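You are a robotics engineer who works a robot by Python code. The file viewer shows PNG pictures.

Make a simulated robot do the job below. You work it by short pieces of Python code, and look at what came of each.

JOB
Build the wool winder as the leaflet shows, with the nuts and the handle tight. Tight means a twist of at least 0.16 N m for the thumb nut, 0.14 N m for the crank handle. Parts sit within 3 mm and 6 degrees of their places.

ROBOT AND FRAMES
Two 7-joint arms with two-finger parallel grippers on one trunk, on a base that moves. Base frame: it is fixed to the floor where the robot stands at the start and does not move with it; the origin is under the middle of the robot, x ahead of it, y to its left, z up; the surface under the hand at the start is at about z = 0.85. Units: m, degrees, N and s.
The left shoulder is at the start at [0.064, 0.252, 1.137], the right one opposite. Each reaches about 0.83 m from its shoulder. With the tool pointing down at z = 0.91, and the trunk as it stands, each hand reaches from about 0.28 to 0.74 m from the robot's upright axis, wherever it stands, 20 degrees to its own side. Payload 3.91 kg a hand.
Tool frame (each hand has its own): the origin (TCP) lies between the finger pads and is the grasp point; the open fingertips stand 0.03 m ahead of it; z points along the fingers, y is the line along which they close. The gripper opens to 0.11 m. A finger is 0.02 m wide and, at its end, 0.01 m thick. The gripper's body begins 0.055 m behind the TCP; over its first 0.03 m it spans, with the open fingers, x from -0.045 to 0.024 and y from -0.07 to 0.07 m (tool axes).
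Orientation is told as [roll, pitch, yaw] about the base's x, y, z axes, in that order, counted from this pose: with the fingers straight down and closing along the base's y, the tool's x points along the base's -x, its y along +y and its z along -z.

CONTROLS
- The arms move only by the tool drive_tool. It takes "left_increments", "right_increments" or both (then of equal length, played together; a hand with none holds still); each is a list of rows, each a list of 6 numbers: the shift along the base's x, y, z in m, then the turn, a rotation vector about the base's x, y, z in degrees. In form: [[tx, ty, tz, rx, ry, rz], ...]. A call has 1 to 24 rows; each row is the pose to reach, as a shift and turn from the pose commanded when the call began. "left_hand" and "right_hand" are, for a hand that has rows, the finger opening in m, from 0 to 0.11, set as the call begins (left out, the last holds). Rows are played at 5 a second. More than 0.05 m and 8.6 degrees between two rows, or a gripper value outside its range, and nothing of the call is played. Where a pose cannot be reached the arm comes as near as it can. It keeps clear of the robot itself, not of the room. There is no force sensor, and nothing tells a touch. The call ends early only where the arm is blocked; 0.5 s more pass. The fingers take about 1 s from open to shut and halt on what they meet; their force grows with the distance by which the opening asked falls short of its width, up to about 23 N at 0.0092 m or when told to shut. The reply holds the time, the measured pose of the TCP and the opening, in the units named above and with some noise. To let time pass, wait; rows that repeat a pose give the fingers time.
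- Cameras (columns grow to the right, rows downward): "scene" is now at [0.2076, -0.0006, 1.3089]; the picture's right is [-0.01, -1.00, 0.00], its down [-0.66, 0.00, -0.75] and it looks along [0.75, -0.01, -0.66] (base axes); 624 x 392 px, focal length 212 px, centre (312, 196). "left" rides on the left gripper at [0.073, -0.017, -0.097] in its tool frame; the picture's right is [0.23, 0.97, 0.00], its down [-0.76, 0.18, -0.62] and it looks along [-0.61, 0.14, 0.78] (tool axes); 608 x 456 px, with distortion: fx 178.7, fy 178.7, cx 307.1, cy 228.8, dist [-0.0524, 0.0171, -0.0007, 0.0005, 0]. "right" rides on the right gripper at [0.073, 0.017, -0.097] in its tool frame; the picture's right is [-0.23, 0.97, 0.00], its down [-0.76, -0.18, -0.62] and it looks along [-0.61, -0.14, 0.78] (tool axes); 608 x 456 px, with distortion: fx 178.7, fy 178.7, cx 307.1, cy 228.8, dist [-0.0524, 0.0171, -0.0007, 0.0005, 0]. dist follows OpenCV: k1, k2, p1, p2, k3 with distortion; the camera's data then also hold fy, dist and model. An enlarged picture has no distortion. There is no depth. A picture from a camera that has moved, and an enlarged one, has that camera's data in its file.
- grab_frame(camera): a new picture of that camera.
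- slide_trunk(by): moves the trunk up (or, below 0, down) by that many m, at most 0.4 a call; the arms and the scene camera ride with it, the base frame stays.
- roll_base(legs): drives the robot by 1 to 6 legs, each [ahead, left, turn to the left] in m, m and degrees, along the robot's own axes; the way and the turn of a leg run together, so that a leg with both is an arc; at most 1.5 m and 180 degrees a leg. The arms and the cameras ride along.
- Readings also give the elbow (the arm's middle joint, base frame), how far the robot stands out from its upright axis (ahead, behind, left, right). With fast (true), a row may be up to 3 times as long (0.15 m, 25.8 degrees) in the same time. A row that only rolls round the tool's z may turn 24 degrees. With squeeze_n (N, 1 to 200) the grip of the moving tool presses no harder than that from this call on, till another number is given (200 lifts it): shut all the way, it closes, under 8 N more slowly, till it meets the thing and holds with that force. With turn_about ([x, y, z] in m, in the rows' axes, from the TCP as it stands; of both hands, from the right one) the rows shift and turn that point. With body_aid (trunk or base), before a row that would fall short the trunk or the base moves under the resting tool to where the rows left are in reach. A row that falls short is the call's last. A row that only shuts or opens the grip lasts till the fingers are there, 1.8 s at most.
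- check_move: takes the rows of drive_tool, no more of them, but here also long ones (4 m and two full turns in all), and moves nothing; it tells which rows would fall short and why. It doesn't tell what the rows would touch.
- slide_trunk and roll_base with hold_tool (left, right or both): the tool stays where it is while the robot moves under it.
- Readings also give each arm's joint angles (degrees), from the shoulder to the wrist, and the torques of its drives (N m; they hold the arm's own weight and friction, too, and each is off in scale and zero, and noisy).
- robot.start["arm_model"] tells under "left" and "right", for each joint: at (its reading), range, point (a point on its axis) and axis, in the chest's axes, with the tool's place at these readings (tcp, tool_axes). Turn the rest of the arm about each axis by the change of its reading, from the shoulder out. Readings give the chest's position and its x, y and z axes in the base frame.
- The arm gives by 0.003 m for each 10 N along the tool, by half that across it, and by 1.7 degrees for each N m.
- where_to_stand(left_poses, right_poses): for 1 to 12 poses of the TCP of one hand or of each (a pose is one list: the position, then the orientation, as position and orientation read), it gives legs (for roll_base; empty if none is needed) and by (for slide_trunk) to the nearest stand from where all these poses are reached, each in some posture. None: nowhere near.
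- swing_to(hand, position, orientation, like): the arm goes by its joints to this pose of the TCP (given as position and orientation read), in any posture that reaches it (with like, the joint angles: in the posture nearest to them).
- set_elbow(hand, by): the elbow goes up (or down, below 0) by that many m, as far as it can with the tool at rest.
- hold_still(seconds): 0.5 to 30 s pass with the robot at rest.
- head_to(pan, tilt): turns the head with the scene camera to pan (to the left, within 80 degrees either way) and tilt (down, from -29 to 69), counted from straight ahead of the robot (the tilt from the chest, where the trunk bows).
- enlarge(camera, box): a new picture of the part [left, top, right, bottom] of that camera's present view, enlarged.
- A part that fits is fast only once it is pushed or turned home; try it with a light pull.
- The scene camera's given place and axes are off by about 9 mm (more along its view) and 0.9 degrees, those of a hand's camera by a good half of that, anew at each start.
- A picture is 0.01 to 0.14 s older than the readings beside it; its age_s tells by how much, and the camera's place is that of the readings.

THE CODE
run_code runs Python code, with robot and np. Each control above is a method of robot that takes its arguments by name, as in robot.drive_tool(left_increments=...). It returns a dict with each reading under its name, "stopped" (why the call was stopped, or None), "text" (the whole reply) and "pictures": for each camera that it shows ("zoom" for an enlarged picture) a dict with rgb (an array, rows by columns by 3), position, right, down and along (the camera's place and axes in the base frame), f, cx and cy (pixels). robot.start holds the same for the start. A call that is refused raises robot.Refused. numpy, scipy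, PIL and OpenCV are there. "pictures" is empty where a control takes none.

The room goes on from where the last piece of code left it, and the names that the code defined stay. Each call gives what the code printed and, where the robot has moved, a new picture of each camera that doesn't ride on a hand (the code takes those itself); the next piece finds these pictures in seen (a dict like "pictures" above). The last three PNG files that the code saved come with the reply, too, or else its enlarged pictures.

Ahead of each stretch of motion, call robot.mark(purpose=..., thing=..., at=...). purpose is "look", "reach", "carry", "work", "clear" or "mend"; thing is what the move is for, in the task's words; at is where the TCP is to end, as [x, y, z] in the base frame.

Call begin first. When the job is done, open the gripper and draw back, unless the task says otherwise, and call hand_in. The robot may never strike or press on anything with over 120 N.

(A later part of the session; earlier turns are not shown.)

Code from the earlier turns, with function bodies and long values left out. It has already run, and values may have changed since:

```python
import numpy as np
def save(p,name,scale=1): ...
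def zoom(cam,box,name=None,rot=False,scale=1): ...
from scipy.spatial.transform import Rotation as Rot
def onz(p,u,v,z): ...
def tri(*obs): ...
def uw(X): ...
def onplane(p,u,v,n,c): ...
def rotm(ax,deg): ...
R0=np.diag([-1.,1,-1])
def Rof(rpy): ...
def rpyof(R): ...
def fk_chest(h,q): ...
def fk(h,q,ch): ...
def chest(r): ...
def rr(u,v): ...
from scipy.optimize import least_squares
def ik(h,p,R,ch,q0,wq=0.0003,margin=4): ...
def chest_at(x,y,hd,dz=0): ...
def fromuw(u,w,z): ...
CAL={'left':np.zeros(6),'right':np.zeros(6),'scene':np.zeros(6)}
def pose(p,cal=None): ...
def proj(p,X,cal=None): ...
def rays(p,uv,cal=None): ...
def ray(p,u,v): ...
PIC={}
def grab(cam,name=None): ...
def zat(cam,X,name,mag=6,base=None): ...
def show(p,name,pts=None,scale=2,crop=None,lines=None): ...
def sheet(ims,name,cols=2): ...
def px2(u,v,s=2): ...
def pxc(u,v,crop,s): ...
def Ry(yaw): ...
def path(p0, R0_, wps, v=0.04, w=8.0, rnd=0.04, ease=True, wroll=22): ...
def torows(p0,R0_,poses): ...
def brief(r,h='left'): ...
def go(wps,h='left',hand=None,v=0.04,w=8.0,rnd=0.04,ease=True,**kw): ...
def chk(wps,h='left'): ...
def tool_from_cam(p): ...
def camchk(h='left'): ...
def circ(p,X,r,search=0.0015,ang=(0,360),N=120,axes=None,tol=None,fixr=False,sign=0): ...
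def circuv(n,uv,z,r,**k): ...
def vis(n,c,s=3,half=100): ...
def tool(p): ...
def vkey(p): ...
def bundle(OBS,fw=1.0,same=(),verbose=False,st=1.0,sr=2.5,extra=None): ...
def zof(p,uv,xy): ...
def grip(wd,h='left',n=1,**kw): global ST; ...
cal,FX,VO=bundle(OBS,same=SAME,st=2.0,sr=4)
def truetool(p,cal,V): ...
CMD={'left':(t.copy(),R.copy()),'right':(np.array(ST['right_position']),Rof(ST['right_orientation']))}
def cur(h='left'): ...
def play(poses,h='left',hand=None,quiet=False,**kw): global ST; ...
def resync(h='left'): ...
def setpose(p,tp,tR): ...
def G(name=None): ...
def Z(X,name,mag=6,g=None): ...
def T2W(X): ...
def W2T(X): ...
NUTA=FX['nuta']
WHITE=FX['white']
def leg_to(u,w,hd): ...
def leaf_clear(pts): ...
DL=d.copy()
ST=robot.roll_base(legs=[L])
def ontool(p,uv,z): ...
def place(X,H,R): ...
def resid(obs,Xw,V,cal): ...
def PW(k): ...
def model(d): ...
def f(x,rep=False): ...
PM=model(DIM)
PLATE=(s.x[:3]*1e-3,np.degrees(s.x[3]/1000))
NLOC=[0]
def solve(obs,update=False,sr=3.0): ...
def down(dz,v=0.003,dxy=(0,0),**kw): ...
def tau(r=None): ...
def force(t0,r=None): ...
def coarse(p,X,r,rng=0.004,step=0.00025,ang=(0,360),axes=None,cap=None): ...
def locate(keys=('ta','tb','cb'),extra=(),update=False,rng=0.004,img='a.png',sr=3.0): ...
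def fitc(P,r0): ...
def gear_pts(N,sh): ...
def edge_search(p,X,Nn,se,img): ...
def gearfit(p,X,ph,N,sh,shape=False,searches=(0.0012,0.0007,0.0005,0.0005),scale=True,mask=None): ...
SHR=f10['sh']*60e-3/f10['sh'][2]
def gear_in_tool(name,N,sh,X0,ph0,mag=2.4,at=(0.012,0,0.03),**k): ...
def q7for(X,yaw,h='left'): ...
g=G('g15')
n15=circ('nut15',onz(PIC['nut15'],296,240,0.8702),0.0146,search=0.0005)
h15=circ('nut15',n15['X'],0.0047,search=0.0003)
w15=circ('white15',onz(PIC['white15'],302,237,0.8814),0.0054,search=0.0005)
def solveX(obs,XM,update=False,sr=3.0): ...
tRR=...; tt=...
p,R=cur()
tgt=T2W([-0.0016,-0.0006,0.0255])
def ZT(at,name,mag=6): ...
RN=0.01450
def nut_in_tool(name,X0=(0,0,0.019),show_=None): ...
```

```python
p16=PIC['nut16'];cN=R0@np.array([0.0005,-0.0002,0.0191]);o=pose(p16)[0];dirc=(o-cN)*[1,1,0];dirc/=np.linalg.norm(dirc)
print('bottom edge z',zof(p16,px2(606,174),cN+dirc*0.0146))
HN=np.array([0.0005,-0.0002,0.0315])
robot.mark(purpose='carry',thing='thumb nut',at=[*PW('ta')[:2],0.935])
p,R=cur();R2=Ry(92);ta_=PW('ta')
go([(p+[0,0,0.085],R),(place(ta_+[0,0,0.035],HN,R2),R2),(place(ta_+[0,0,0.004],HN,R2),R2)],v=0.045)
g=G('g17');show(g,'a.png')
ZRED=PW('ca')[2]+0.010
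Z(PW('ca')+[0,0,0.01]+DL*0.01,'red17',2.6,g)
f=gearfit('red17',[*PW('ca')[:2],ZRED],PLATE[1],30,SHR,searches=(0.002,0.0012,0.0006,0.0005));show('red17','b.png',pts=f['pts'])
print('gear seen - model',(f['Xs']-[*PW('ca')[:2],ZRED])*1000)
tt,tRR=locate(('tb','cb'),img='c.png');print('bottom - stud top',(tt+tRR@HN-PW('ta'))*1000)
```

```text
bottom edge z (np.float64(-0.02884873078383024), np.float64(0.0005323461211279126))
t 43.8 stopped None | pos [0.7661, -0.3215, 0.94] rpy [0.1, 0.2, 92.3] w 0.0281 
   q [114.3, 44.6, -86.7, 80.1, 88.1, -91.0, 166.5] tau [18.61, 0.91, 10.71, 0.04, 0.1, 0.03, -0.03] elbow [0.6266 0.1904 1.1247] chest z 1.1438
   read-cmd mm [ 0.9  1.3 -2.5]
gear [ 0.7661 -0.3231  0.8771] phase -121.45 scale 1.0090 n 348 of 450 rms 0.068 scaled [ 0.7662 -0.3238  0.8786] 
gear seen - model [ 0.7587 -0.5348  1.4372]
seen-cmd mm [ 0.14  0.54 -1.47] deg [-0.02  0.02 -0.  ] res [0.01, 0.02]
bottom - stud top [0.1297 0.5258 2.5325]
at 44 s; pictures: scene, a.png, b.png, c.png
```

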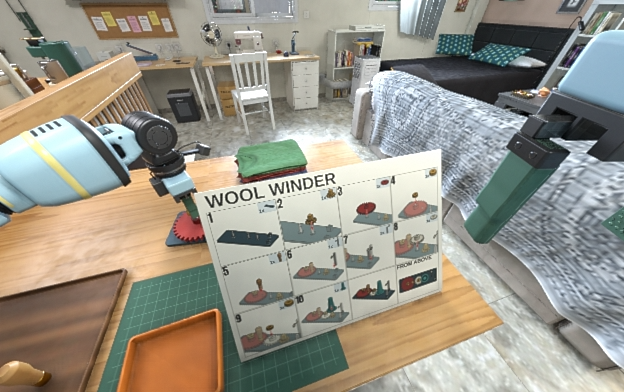

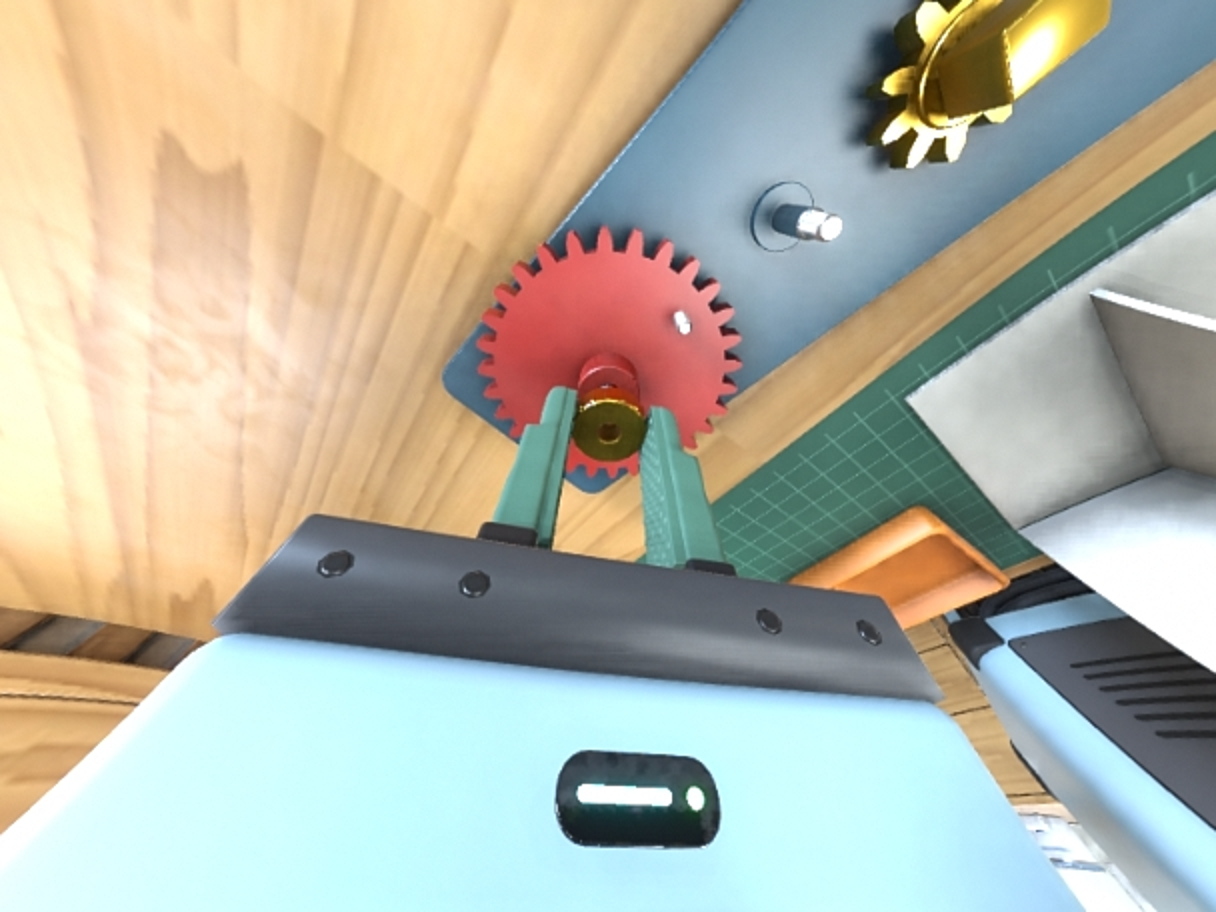

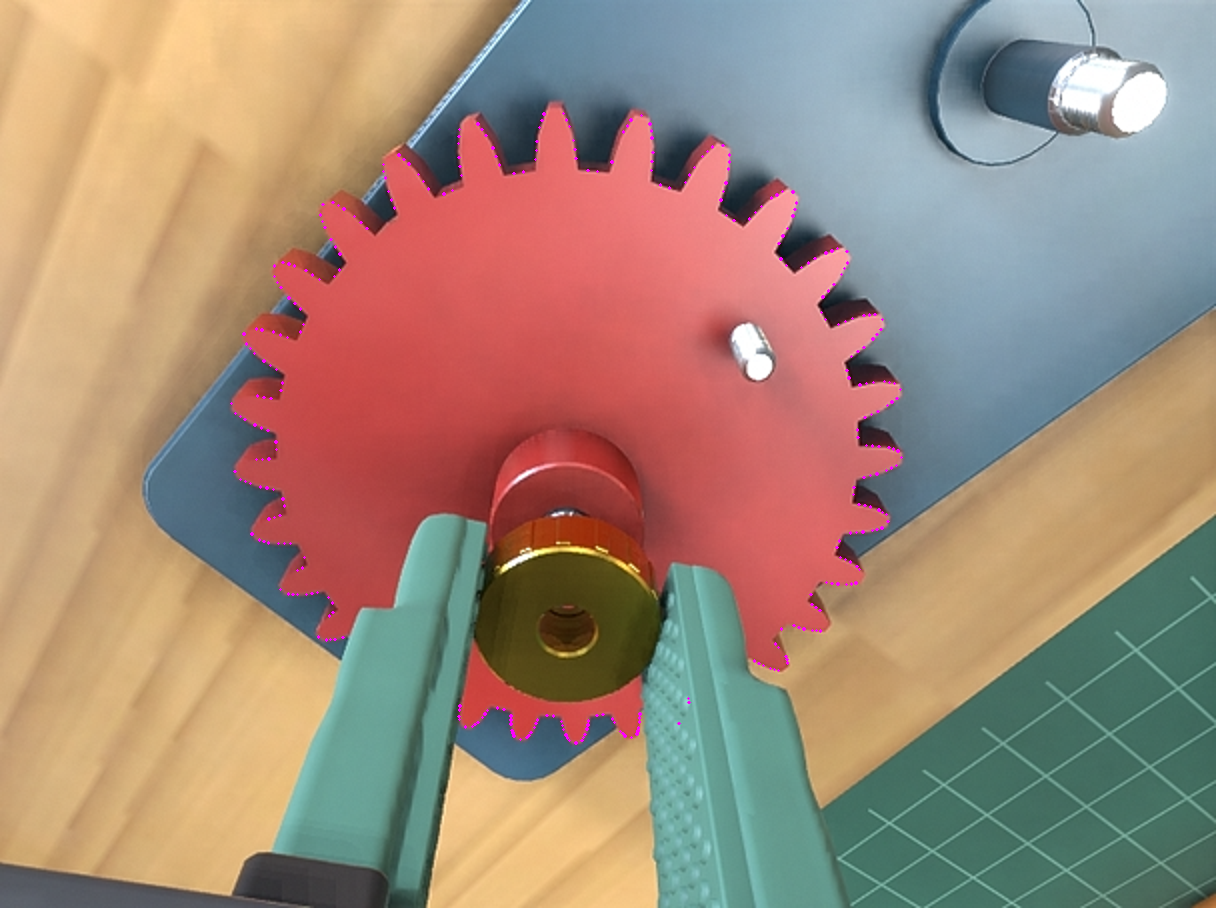

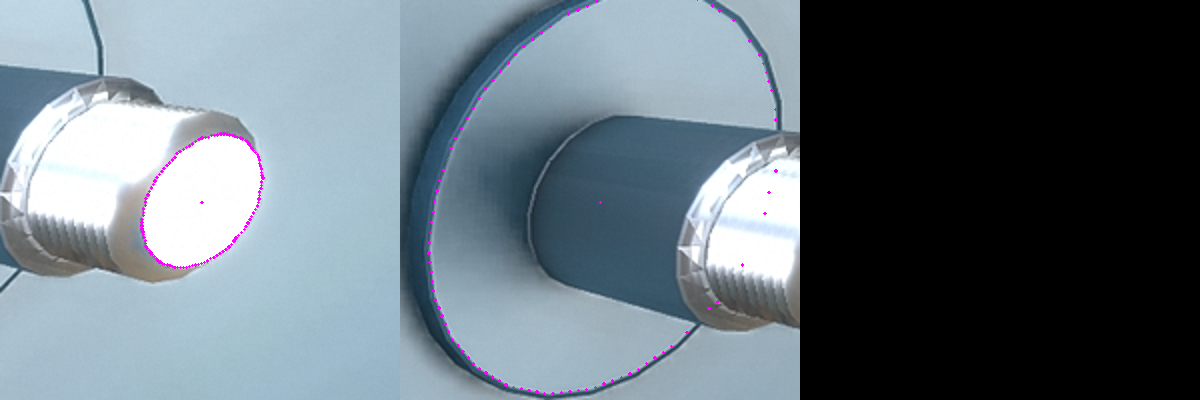

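```python
PM['rg']=np.array([0,0,0.010])
def locate(keys=('ta','tb','cb'),extra=(),update=False,rng=0.004,img='a.png',sr=4.0,red=False):
    global REDPH,LASTOBS
    NLOC[0]+=1;g=G();obs=[];ims=[]
    for k in keys:
        n='%s_L%d'%(k,NLOC[0]);Z(PW(k),n,6,g)
        r=0.003 if k[0]=='t' else 0.0118
        c=circ(n,coarse(n,PW(k),r,rng),r,search=0.0005);obs.append((n,k,*c['uv']));ims.append(vis(n,c,2,100))
        if c['frac']<0.6 or abs(c['r']-r)>0.0004: print('  weak',k,round(c['frac'],2),round(c['r']*1000,2))
    obs+=list(extra);dep=[]
    if red:
        n='rg_L%d'%NLOC[0];Z(PW('rg')+CMD['left'][1][:,0]*0.012,n,2.4,g)
        f=gearfit(n,PW('rg'),REDPH,30,SHR,searches=(0.0025,0.0015,0.0008,0.0005));obs.append((n,'rg',*f['uv']));dep.append((n,'rg',np.linalg.norm(f['Xs']-pose(PIC[n])[0])))
        ims.append(show(n,None,pts=f['pts'],scale=0.66))
    if img: sheet(ims,img,3)
    LASTOBS=obs
    tt,tRR=solve(obs,False,sr,dep)
    if red:
        REDPH=f['ph']+rpyof(tRR@CMD['left'][1].T@R0)[2];print('red phase rel. plate',round(REDPH-PLATE[1],2))
    if update: CMD['left']=(tt,tRR)
    return tt,tRR
def solve(obs,update=False,sr=4.0,dep=()):
    def f(V):
        res=[]
        for o in obs:
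            e,L=resid(o,PW(o[1]),V*1e-3,CAL['left']);res+=list(e/(0.5*L)*(0.4 if o[1]=='rg' else 1))
        for n,k,d in dep:
            e,L=resid((n,k,300,200),PW(k),V*1e-3,CAL['left']);res.append((L-d)*1000/0.4)
        return np.r_[res,V[:3]/3,V[3:]/sr]
    s=least_squares(f,np.zeros(6),loss='soft_l1',f_scale=2);V=s.x*1e-3
    tp,tR=CMD['left'];tt=tp+V[:3];tRR=Rot.from_rotvec(V[3:]).as_matrix()@tR
    print('seen-cmd mm',s.x[:3].round(2),'deg',np.degrees(V[3:]).round(2),'res',[round(float(np.linalg.norm(resid(o,PW(o[1]),V,CAL['left'])[0])),2) for o in obs])
    if update: CMD['left']=(tt,tRR)
    return tt,tRR
REDPH=PLATE[1]
tt,tRR=locate(('tb','cb'),red=True,update=True);print('bottom - stud top',(tt+tRR@HN-PW('ta'))*1000)
t0=tau();R=Ry(92.2)
play([(place(PW('ta')+[0,0,d],HN,R),R) for d in [0.001,-0.001,-0.003,-0.0045]])
force(t0);tt,tRR=locate(('tb','cb'),red=True);print('bottom - stud top',(tt+tRR@HN-PW('ta'))*1000)
nut_in_tool('nut18',show_='b.png')
```

```text
gear [ 0.7661 -0.3232  0.8771] phase -121.45 scale 1.0088 n 349 of 450 rms 0.070 scaled [ 0.7662 -0.3238  0.8786] 
seen-cmd mm [-0.58  0.75 -1.77] deg [ 0.02 -0.03  0.32] res [0.03, 0.03, 0.28]
red phase rel. plate -0.1
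bottom - stud top [-0.5581  0.7582  2.2348]
t 44.7 stopped None | pos [0.7671, -0.323, 0.9339] rpy [0.1, 0.1, 91.7] w 0.0281 
   q [113.8, 44.3, -86.8, 79.7, 87.8, -90.5, 165.8] tau [18.54, 1.02, 10.4, 0.15, -0.02, 0.17, 0.05] elbow [0.6273 0.1893 1.1211] chest z 1.1437
   read-cmd mm [ 1.9 -0.2 -0.1]
   force of hand on world N [-0.  -0.2 -0.8] moment [-0.04 -0.15  0.08]
gear [ 0.7655 -0.3239  0.8771] phase -120.72 scale 0.9848 n 338 of 450 rms 0.077 scaled [ 0.7653 -0.3228  0.8748] 
seen-cmd mm [ 0.18 -0.08  2.01] deg [-0.04  0.01 -0.18] res [0.02, 0.01, 0.18]
red phase rel. plate 0.13
bottom - stud top [ 0.1734 -0.1055 -2.4926]
nut: at given z [ 0.0007 -0.0002  0.019 ] r 14.4 inl 0.64 hole [ 0.0005 -0.0002  0.019 ] 4.36 | by size [ 0.0001 -0.0001  0.0198]
at 45 s; pictures: scene, a.png, b.png
```

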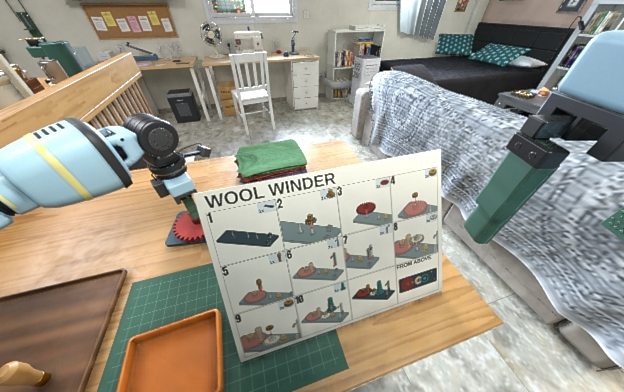

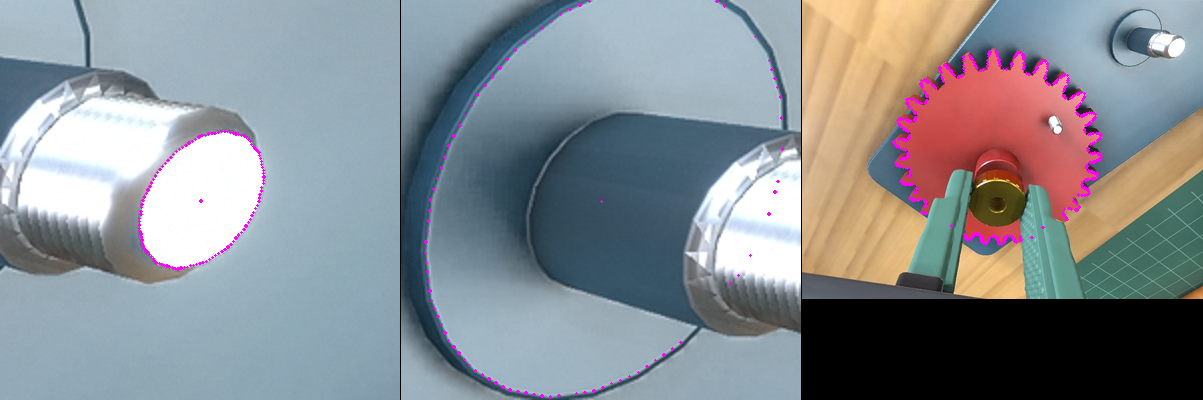

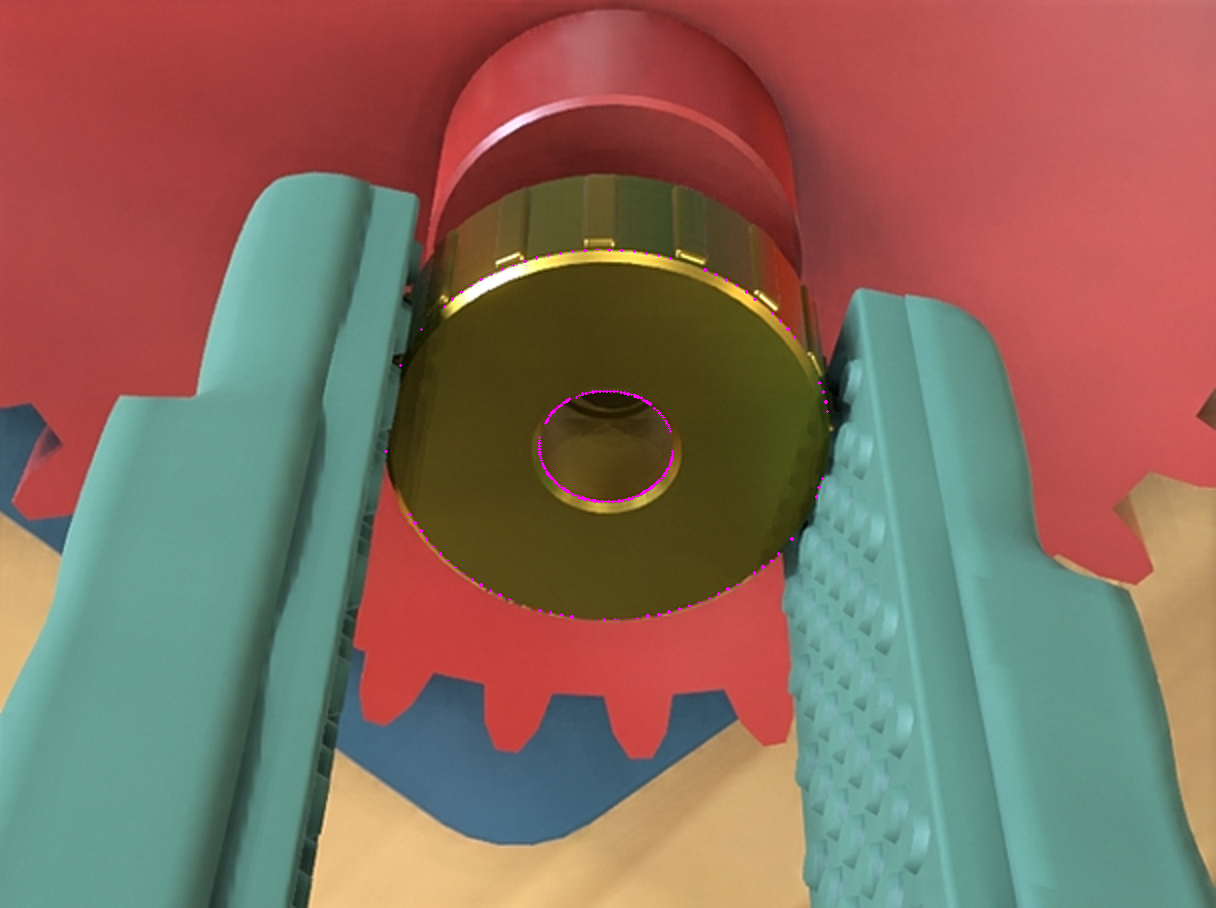

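```python
down(0.003,0.0015);force(t0);tt,tRR=locate(('tb','cb'),red=True);print('bottom - stud top',(tt+tRR@HN-PW('ta'))*1000)
nut_in_tool('nut19',show_='b.png')
```

```text
t 45.7 stopped None | pos [0.7663, -0.324, 0.9312] rpy [0.4, 0.0, 91.7] w 0.0281 
   q [113.4, 44.2, -86.8, 79.4, 87.7, -90.4, 165.6] tau [18.94, 0.98, 10.94, -0.06, -0.36, 1.03, 0.05] elbow [0.6266 0.1917 1.1194] chest z 1.1438
   read-cmd mm [ 1.1 -1.2  0.2]
   force of hand on world N [ 2.5 -2.6 -1.7] moment [-0.29 -0.23  0.08]
gear [ 0.7657 -0.3238  0.8771] phase -120.70 scale 0.9860 n 319 of 450 rms 0.088 scaled [ 0.7654 -0.3228  0.875 ] 
seen-cmd mm [ 0.06 -0.16  1.74] deg [ 0.04  0.08 -0.2 ] res [0.02, 0.03, 0.16]
red phase rel. plate 0.14
bottom - stud top [ 0.0162 -0.1383 -5.7603]
nut: at given z [ 0.0005 -0.0002  0.019 ] r 14.4 inl 0.63 hole [ 0.0004 -0.0002  0.019 ] 4.35 | by size [-0.     -0.0001  0.0198]
at 46 s; pictures: scene, a.png, b.png
```

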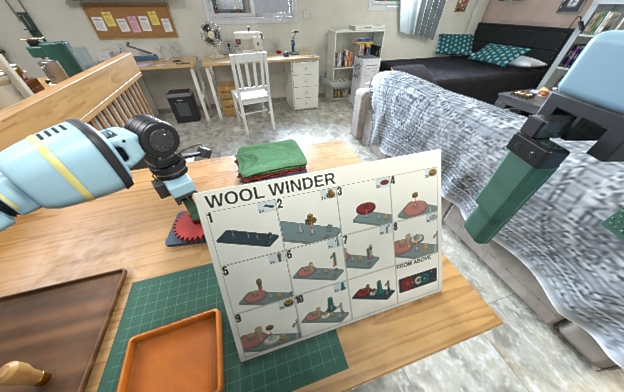

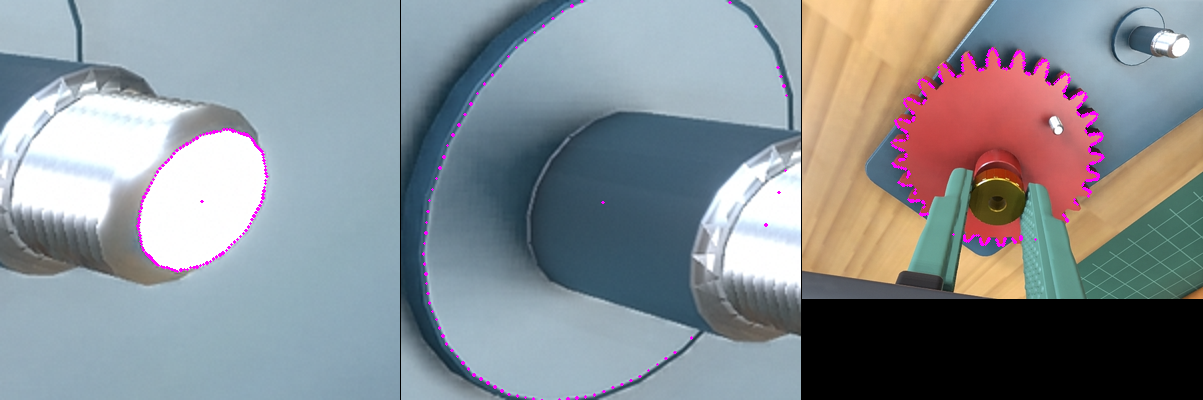

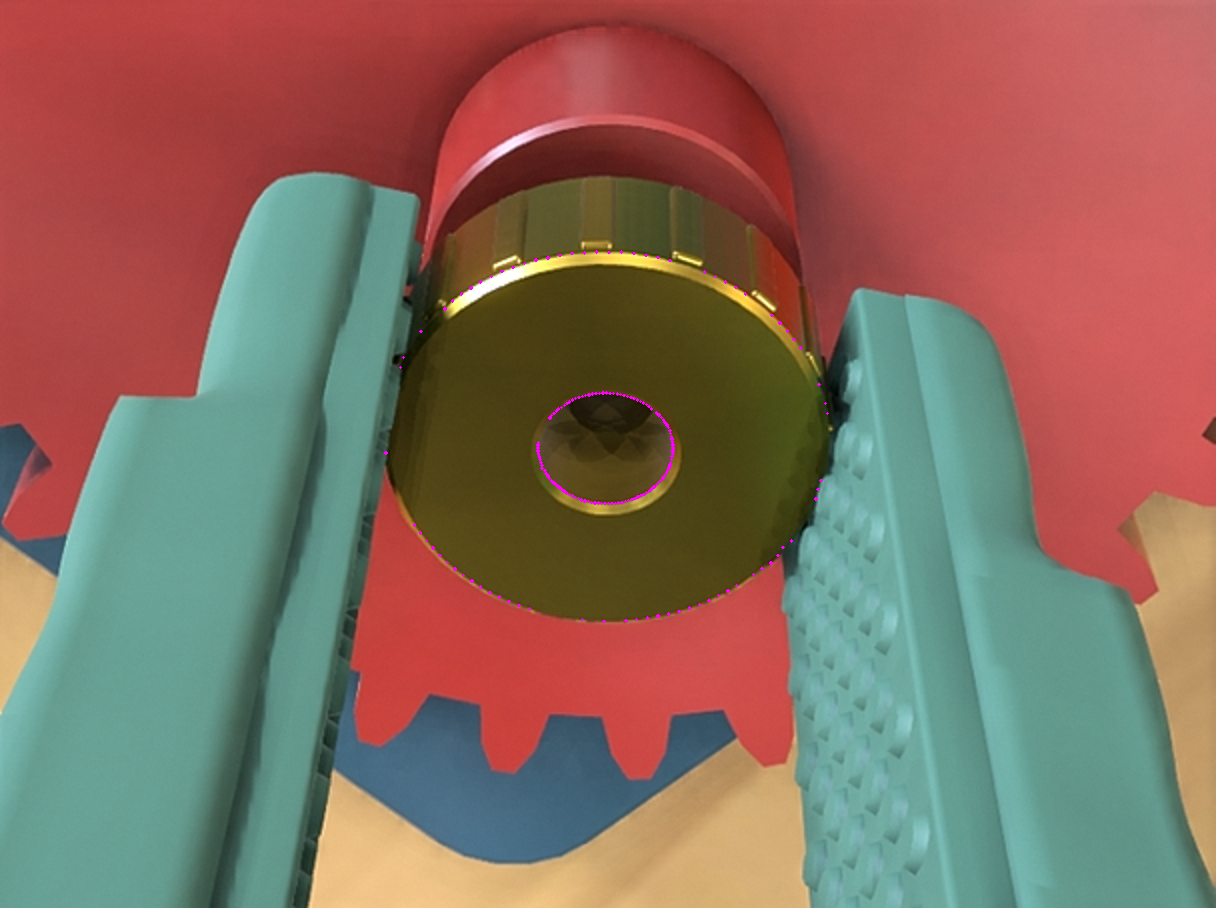

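```python
down(0.0025,0.0013,dxy=(-0.0003,0.0003));force(t0);tt,tRR=locate(('tb','cb'),red=True);print('bottom - stud top',(tt+tRR@HN-PW('ta'))*1000)
nut_in_tool('nut20',show_='b.png')
```

```text
t 46.2 stopped None | pos [0.7663, -0.3239, 0.9312] rpy [0.4, 0.0, 91.7] w 0.0281 
   q [113.3, 44.2, -86.8, 79.5, 87.6, -90.3, 165.6] tau [16.29, 0.42, 9.24, -0.23, -0.3, 1.11, 0.02] elbow [0.6266 0.1917 1.1194] chest z 1.1438
   read-cmd mm [ 1.4 -1.4  2.7]
   force of hand on world N [ 2.8 -3.6 -7. ] moment [-0.2  -0.13  0.05]
  weak cb 0.77 11.29
gear [ 0.7659 -0.3246  0.8771] phase -120.72 scale 0.9743 n 326 of 450 rms 0.084 scaled [ 0.7655 -0.3226  0.8733] 
seen-cmd mm [ 0.03 -0.28  3.44] deg [ 0.05  0.07 -0.19] res [0.02, 0.03, 0.16]
red phase rel. plate 0.13
bottom - stud top [-0.3094  0.0432 -6.5613]
nut: at given z [ 0.0005 -0.0002  0.019 ] r 14.39 inl 0.66 hole [ 0.0004 -0.0002  0.019 ] 4.35 | by size [-0.0001 -0.0001  0.0199]
at 46 s; pictures: scene, a.png, b.png
```

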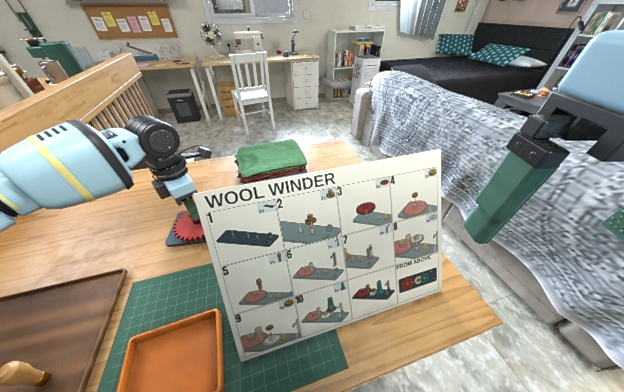

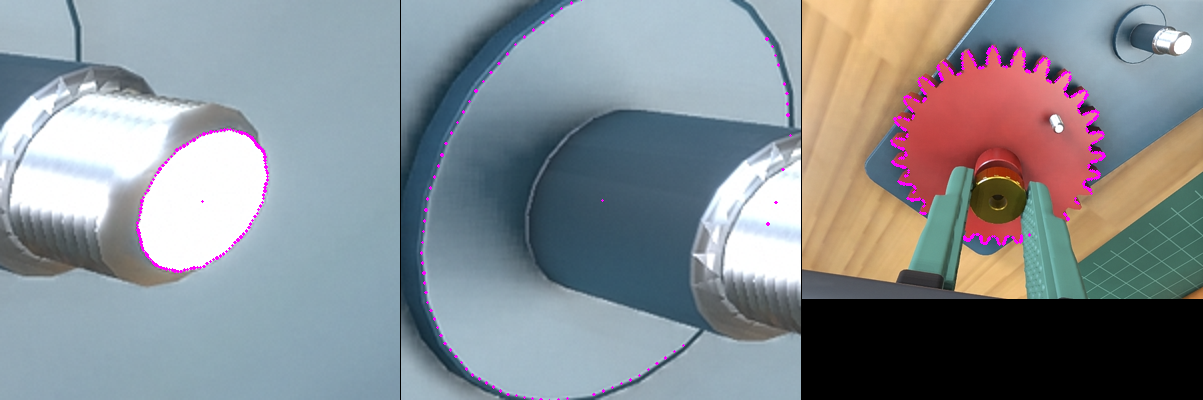

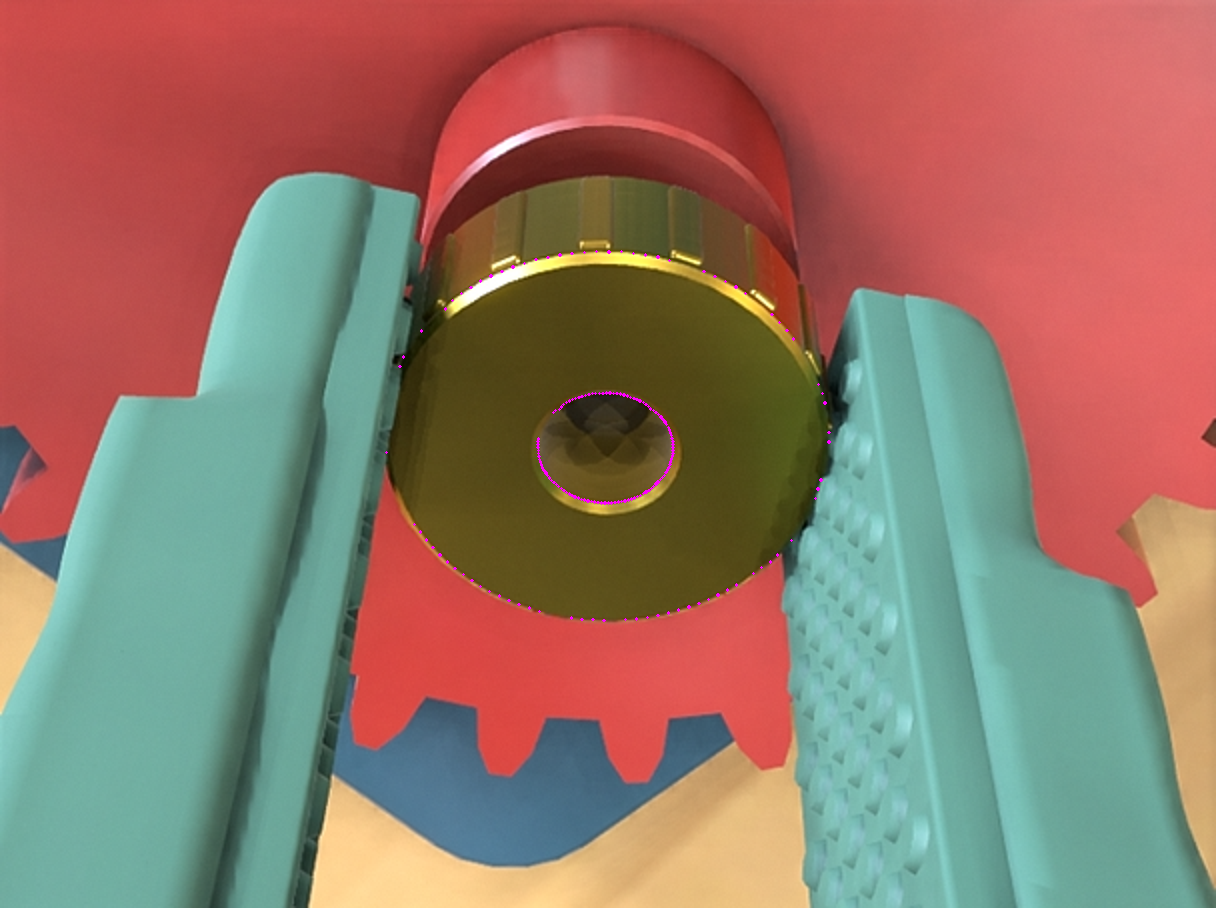

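```python
def turn(deg,dz=0.0,H=None,step=22,dxy=(0,0),hand=None,quiet=False,last=None):
    """roll about the part's vertical axis; deg<0 is clockwise from above"""
    p,R=cur();H=np.zeros(3) if H is None else np.array(H);C=p+R@H
    n=int(np.ceil(abs(deg)/step));wt=np.ones(n)
    if n>=4:
        n+=1;wt=np.ones(n);wt[0]=0.55;wt[-1]=0.45
    s=np.cumsum(wt)/wt.sum();poses=[]
    for x in s:
        Rn=rotm([0,0,1],deg*x)@R;poses.append((C+np.array([dxy[0],dxy[1],0])*min(1,x*4)+[0,0,-dz*x]-Rn@H,Rn))
    return poses
def torows(p0,R0_,poses):
    rows=[];prev=np.zeros(3)
    for p,R in poses:
        rv=Rot.from_matrix(R@R0_.T).as_rotvec(degrees=True);a=np.linalg.norm(rv)
        if a>1e-6:
            c=[rv*(1+k*360/a) for k in (-1,0,1)];rv=min(c,key=lambda v:np.linalg.norm(v-prev))
        prev=rv;rows.append([float(x) for x in np.r_[p-p0,rv]])
    return rows
robot.mark(purpose='work',thing='thumb nut',at=[*PW('ta')[:2],0.925])
HN=np.array([0.0003,-0.0002,0.0315])
play(turn(-180,0.0003,HN,dxy=(-0.0004,0.0005)))
force(t0);tt,tRR=locate(('tb','cb'),red=True);print('bottom - stud top',(tt+tRR@HN-PW('ta'))*1000)
nut_in_tool('nut21',show_='b.png');show(G(),'c.png')
```

```text
t 48.8 stopped None | pos [0.766, -0.3216, 0.9316] rpy [0.1, 0.5, -88.1] w 0.028 
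   q [114.2, 44.1, -88.7, 79.5, 88.1, -89.6, -14.0] tau [16.68, -0.43, 9.36, 0.0, -0.08, 1.15, -0.06] elbow [0.629  0.1903 1.1244] chest z 1.1441
   read-cmd mm [1.  1.  3.4]
   force of hand on world N [ 2.3 -4.7 -6.5] moment [-0.1  -0.04 -0.03]
  weak cb 0.55 11.53
gear [ 0.7644 -0.3209  0.8771] phase -121.06 scale 0.9772 n 361 of 450 rms 0.070 scaled [ 0.7648 -0.3226  0.8737] 
seen-cmd mm [ 0.66 -0.86  3.07] deg [ 0.23 -0.07 -0.01] res [0.03, 0.03, 0.17]
red phase rel. plate -0.03
bottom - stud top [-0.0056  0.262  -7.2244]
nut: at given z [ 0.0005 -0.0003  0.019 ] r 14.51 inl 0.61 hole [ 0.0005 -0.0002  0.019 ] 4.39 | by size [ 0.0005 -0.0003  0.019 ]
at 49 s; pictures: scene, a.png, b.png, c.png
```

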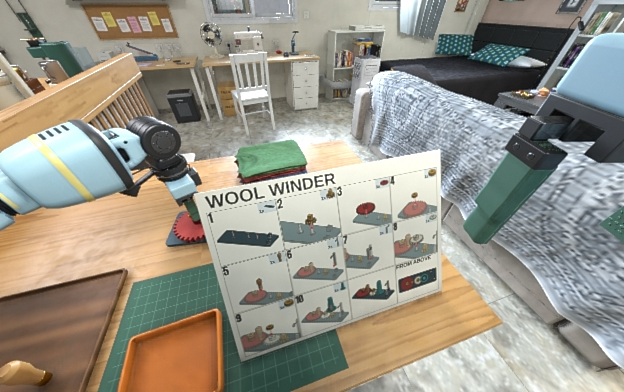

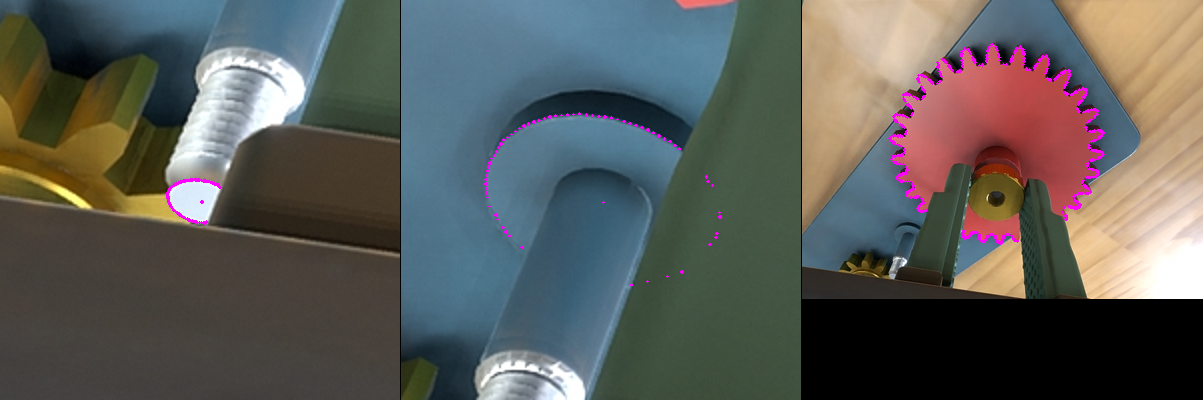

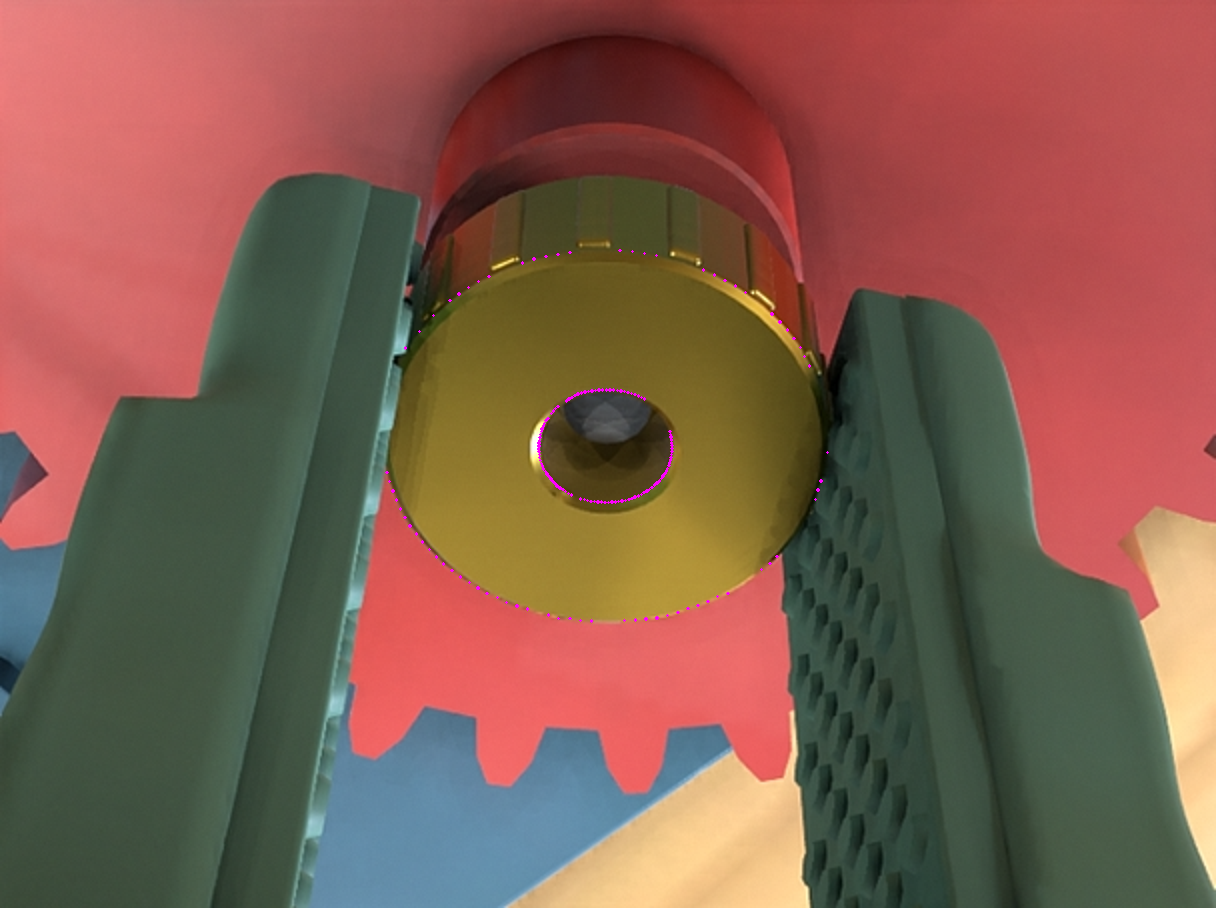

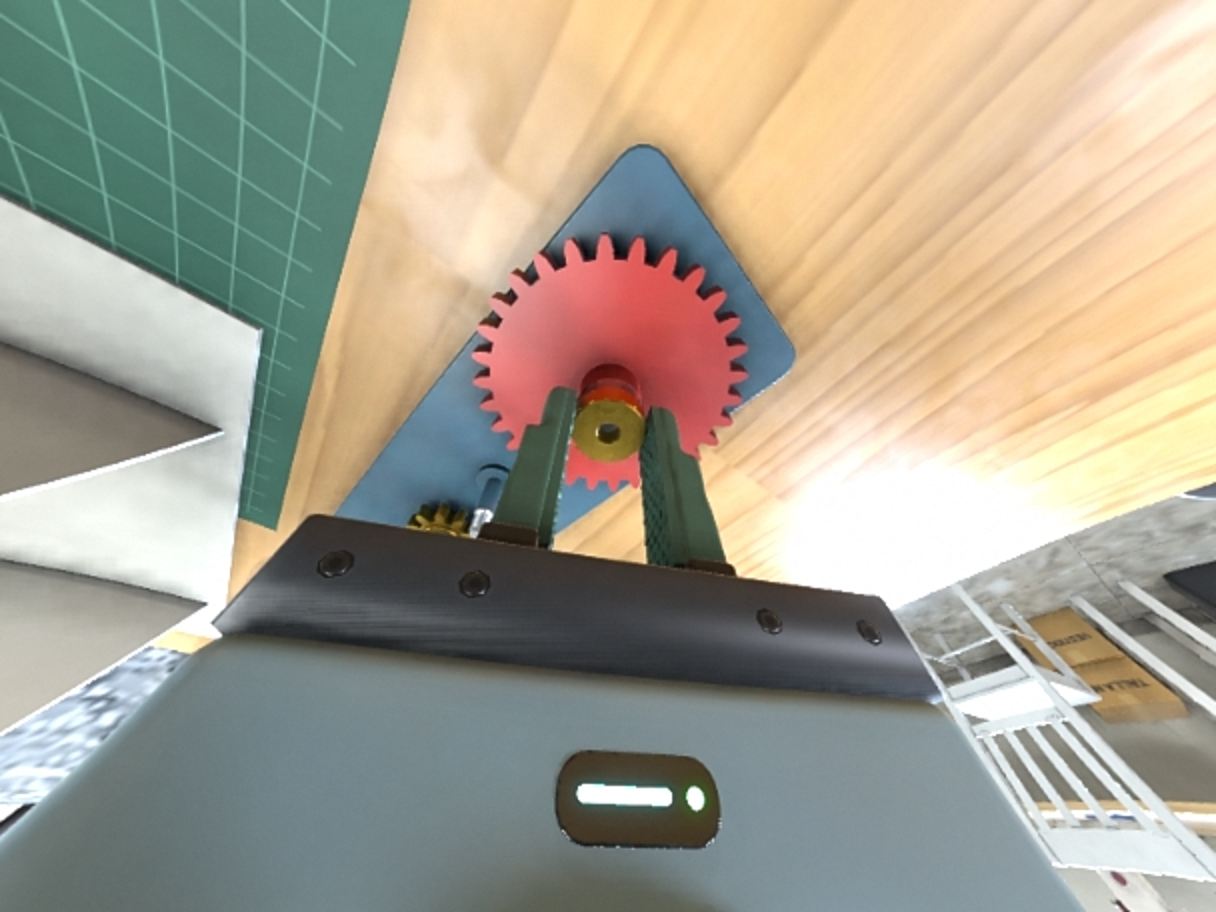

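```python
play(turn(-152,0.0005-0.0022,HN,dxy=(-0.0003,0.0007)))
force(t0)
def back(deg,dz=0.0,H=None,op=0.036,dxy=(0,0)):
    return play([cur()]+turn(deg,dz,H,step=23.5,dxy=dxy),hand=op)
back(332,0.0,HN)
t0=tau()
tt,tRR=locate(('tb','cb'),red=True)
a,b=nut_in_tool('nut22',show_='b.png');print('stud axis in tool',tRR.T@(PW('ta')-tt))
```

```text
t 50.9 stopped None | pos [0.7669, -0.3232, 0.9304] rpy [-0.1, 0.2, 119.6] w 0.0279 
   q [114.7, 44.5, -89.5, 80.1, 88.5, -88.7, -166.0] tau [19.12, 0.49, 11.31, -0.07, -0.05, -0.08, -0.02] elbow [0.6261 0.1908 1.1296] chest z 1.1461
   read-cmd mm [ 2.8 -1.8  0.5]
   force of hand on world N [ 0.3 -0.6  1.5] moment [ 0.22 -0.05  0.01]
t 54.9 stopped None | pos [0.7668, -0.3232, 0.9309] rpy [0.2, 0.0, 91.9] w 0.0359 
   q [112.6, 44.3, -85.9, 79.7, 87.0, -90.6, 165.9] tau [17.94, 1.15, 10.36, 0.12, -0.02, 0.08, 0.04] elbow [0.6264 0.1909 1.1196] chest z 1.1461
   read-cmd mm [ 2.6 -1.9  1. ]
gear [ 0.7653 -0.3226  0.8771] phase -120.09 scale 0.9888 n 327 of 450 rms 0.082 scaled [ 0.7651 -0.3218  0.8755] 
seen-cmd mm [ 0.29 -0.99  1.33] deg [ 0.04  0.04 -0.71] res [0.0, 0.05, 0.29]
red phase rel. plate 0.24
nut: at given z [ 0.0011 -0.0006  0.019 ] r 14.35 inl 0.68 hole [ 0.001  -0.0006  0.019 ] 4.33 | by size [ 0.0004 -0.0004  0.0202]
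stud axis in tool [ 0.001  -0.0009  0.0242]
at 55 s; pictures: scene, a.png, b.png
```

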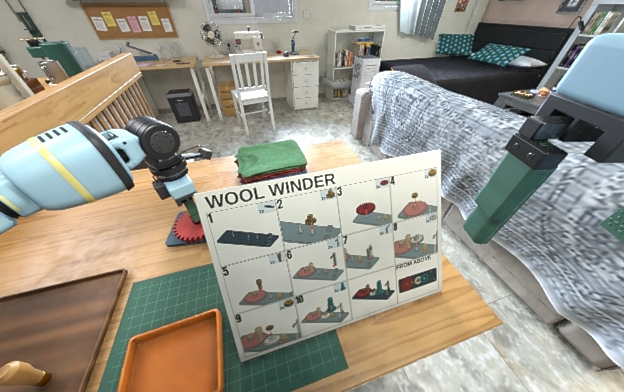

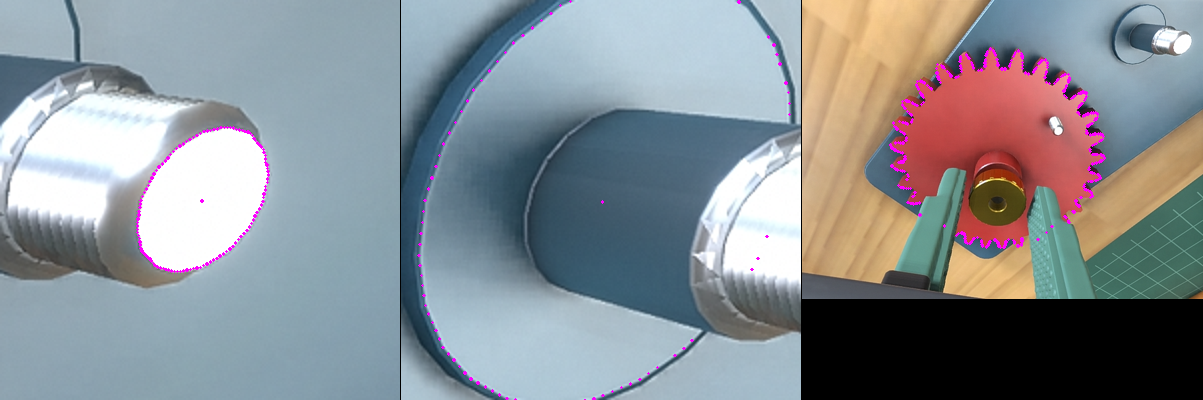

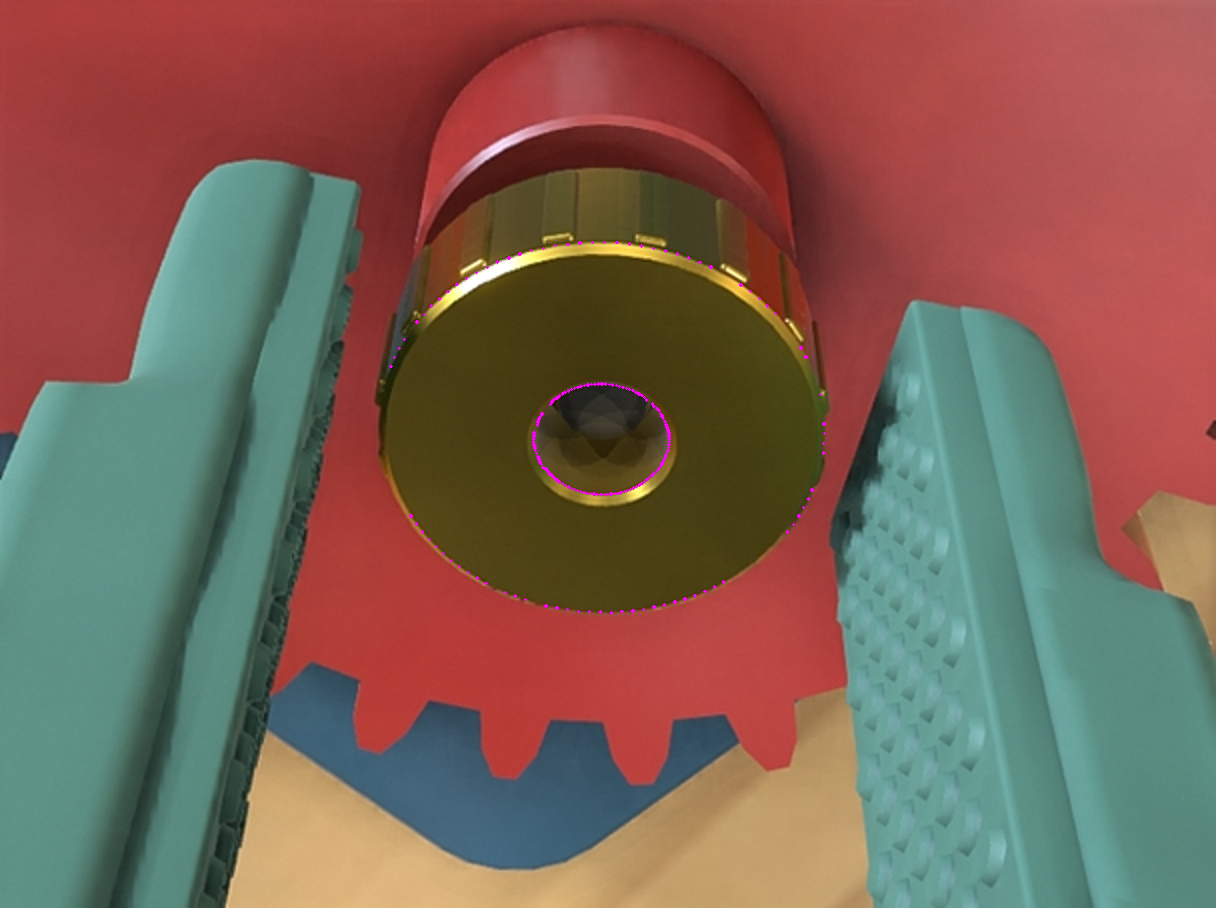

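```python
def ring(C,r,n=48): 
    t=np.linspace(0,2*np.pi,n);return np.array(C)+r*np.c_[np.cos(t),np.sin(t),0*t]
def corr(n,tt,tRR):
    p=dict(PIC[n]);return setpose(p,tt,tRR)
pp=corr(LASTOBS[0][0],tt,tRR)
show(pp,'a.png',scale=4,crop=(150,130,420,330),lines=[proj(pp,ring(PW('cb')+[0,0,z],r)) for z,r in [(0.026,0.0042),(0.0399,0.003)]])
def nutheight(name,tt,tRR,pin='ca'):
    p=corr(name,tt,tRR);p0=PIC[name];X=R0@np.array([0,0,0.019])
    h=circ(p0,coarse(p0,X,0.0044,0.004,0.0002),0.0044,search=0.0003);c=circ(p0,h['X'],RN,search=0.0006)
    z,e=zof(p,c['uv'],PW(pin));print('nut top above collar mm %.2f (miss %.2f)'%((z+0.0005-PW(pin)[2])*1000,e*1000));return z+0.0005-PW(pin)[2]
nutheight('nut22',tt,tRR)
```

```text
nut top above collar mm 45.56 (miss 0.35)
at 55 s; pictures: a.png
```

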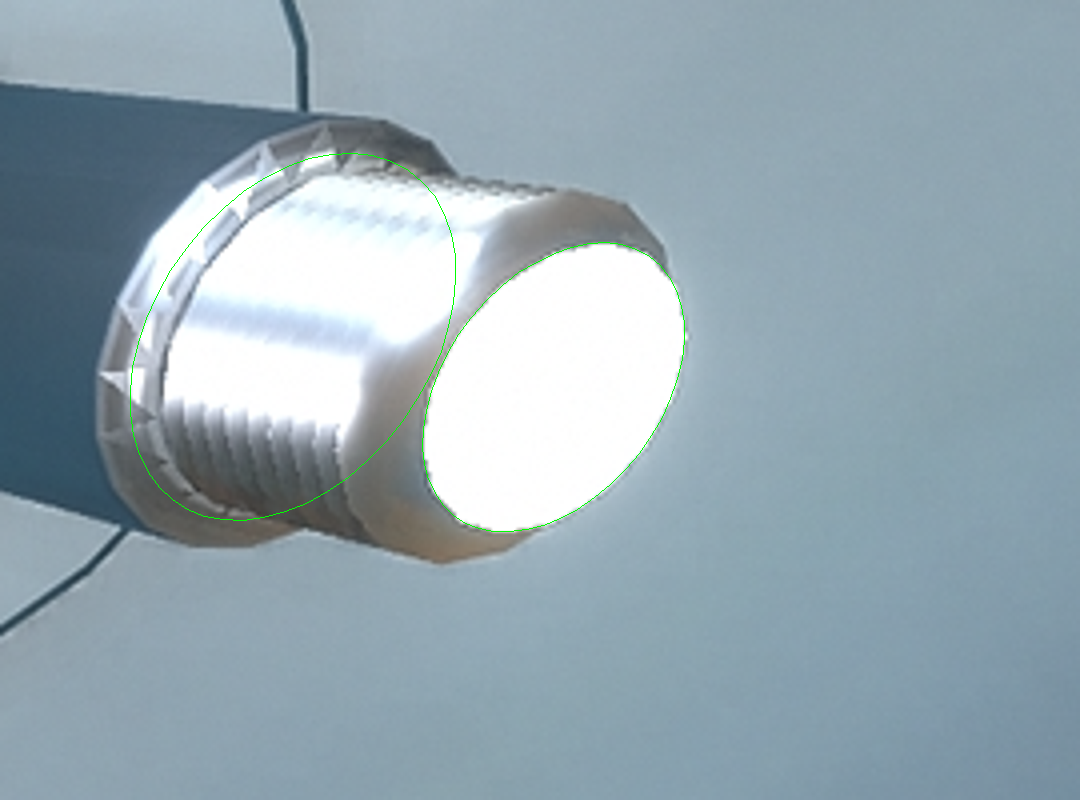

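```python
HN=np.array([0.0,-0.0002,0.0315])
def stroke(deg=332,pitch=0.00125,sq=6,H=HN,fix=(0,0),op=0.036,doback=True):
    play([cur()]+turn(-deg,pitch*deg/360,H,step=23.5,dxy=fix),hand=0.0,squeeze_n=sq,quiet=True)
    print('end of stroke: w',ST['left_width'],'q7',ST['left_joint angles'][6],'tau',ST['left_joint torques']);force(t0)
    ZT([0,0,0.019],'endstroke')
    if doback: play([cur()]+turn(deg,0,H,step=23.5),hand=op,quiet=True)
def checknut(pin='ca',keys=('tb','cb'),red=True):
    tt,tRR=locate(keys,red=red);NLOC[0]+=1;n='nutc%d'%NLOC[0];ZT([0,0,0.019],n);h=nutheight(n,tt,tRR,pin)
    X=tRR.T@(PW(pin)+[0,0,h]-tt);print('nut top in tool',X*1000);show(n,'b.png');return h,X,tt,tRR
R=cur()[1];fix=(R@[0.0007,-0.0004,0])[:2]
stroke(fix=fix)
h,X,tt,tRR=checknut()
```

```text
end of stroke: w 0.028 q7 -166.2 tau [18.53, 0.83, 11.12, -0.1, -0.22, 0.93, -0.05]
   force of hand on world N [ 2.5 -2.7 -0.3] moment [-0.23  0.05 -0.09]
gear [ 0.7651 -0.3228  0.8771] phase -120.83 scale 0.9907 n 338 of 450 rms 0.070 scaled [ 0.7649 -0.3221  0.8758] 
seen-cmd mm [ 0.52 -0.82  0.96] deg [ 0.07 -0.02 -0.13] res [0.01, 0.03, 0.19]
red phase rel. plate 0.07
nut top above collar mm 44.18 (miss 0.15)
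nut top in tool [ 0.5183 -0.2489 18.4152]
at 63 s; pictures: scene, a.png, b.png
```

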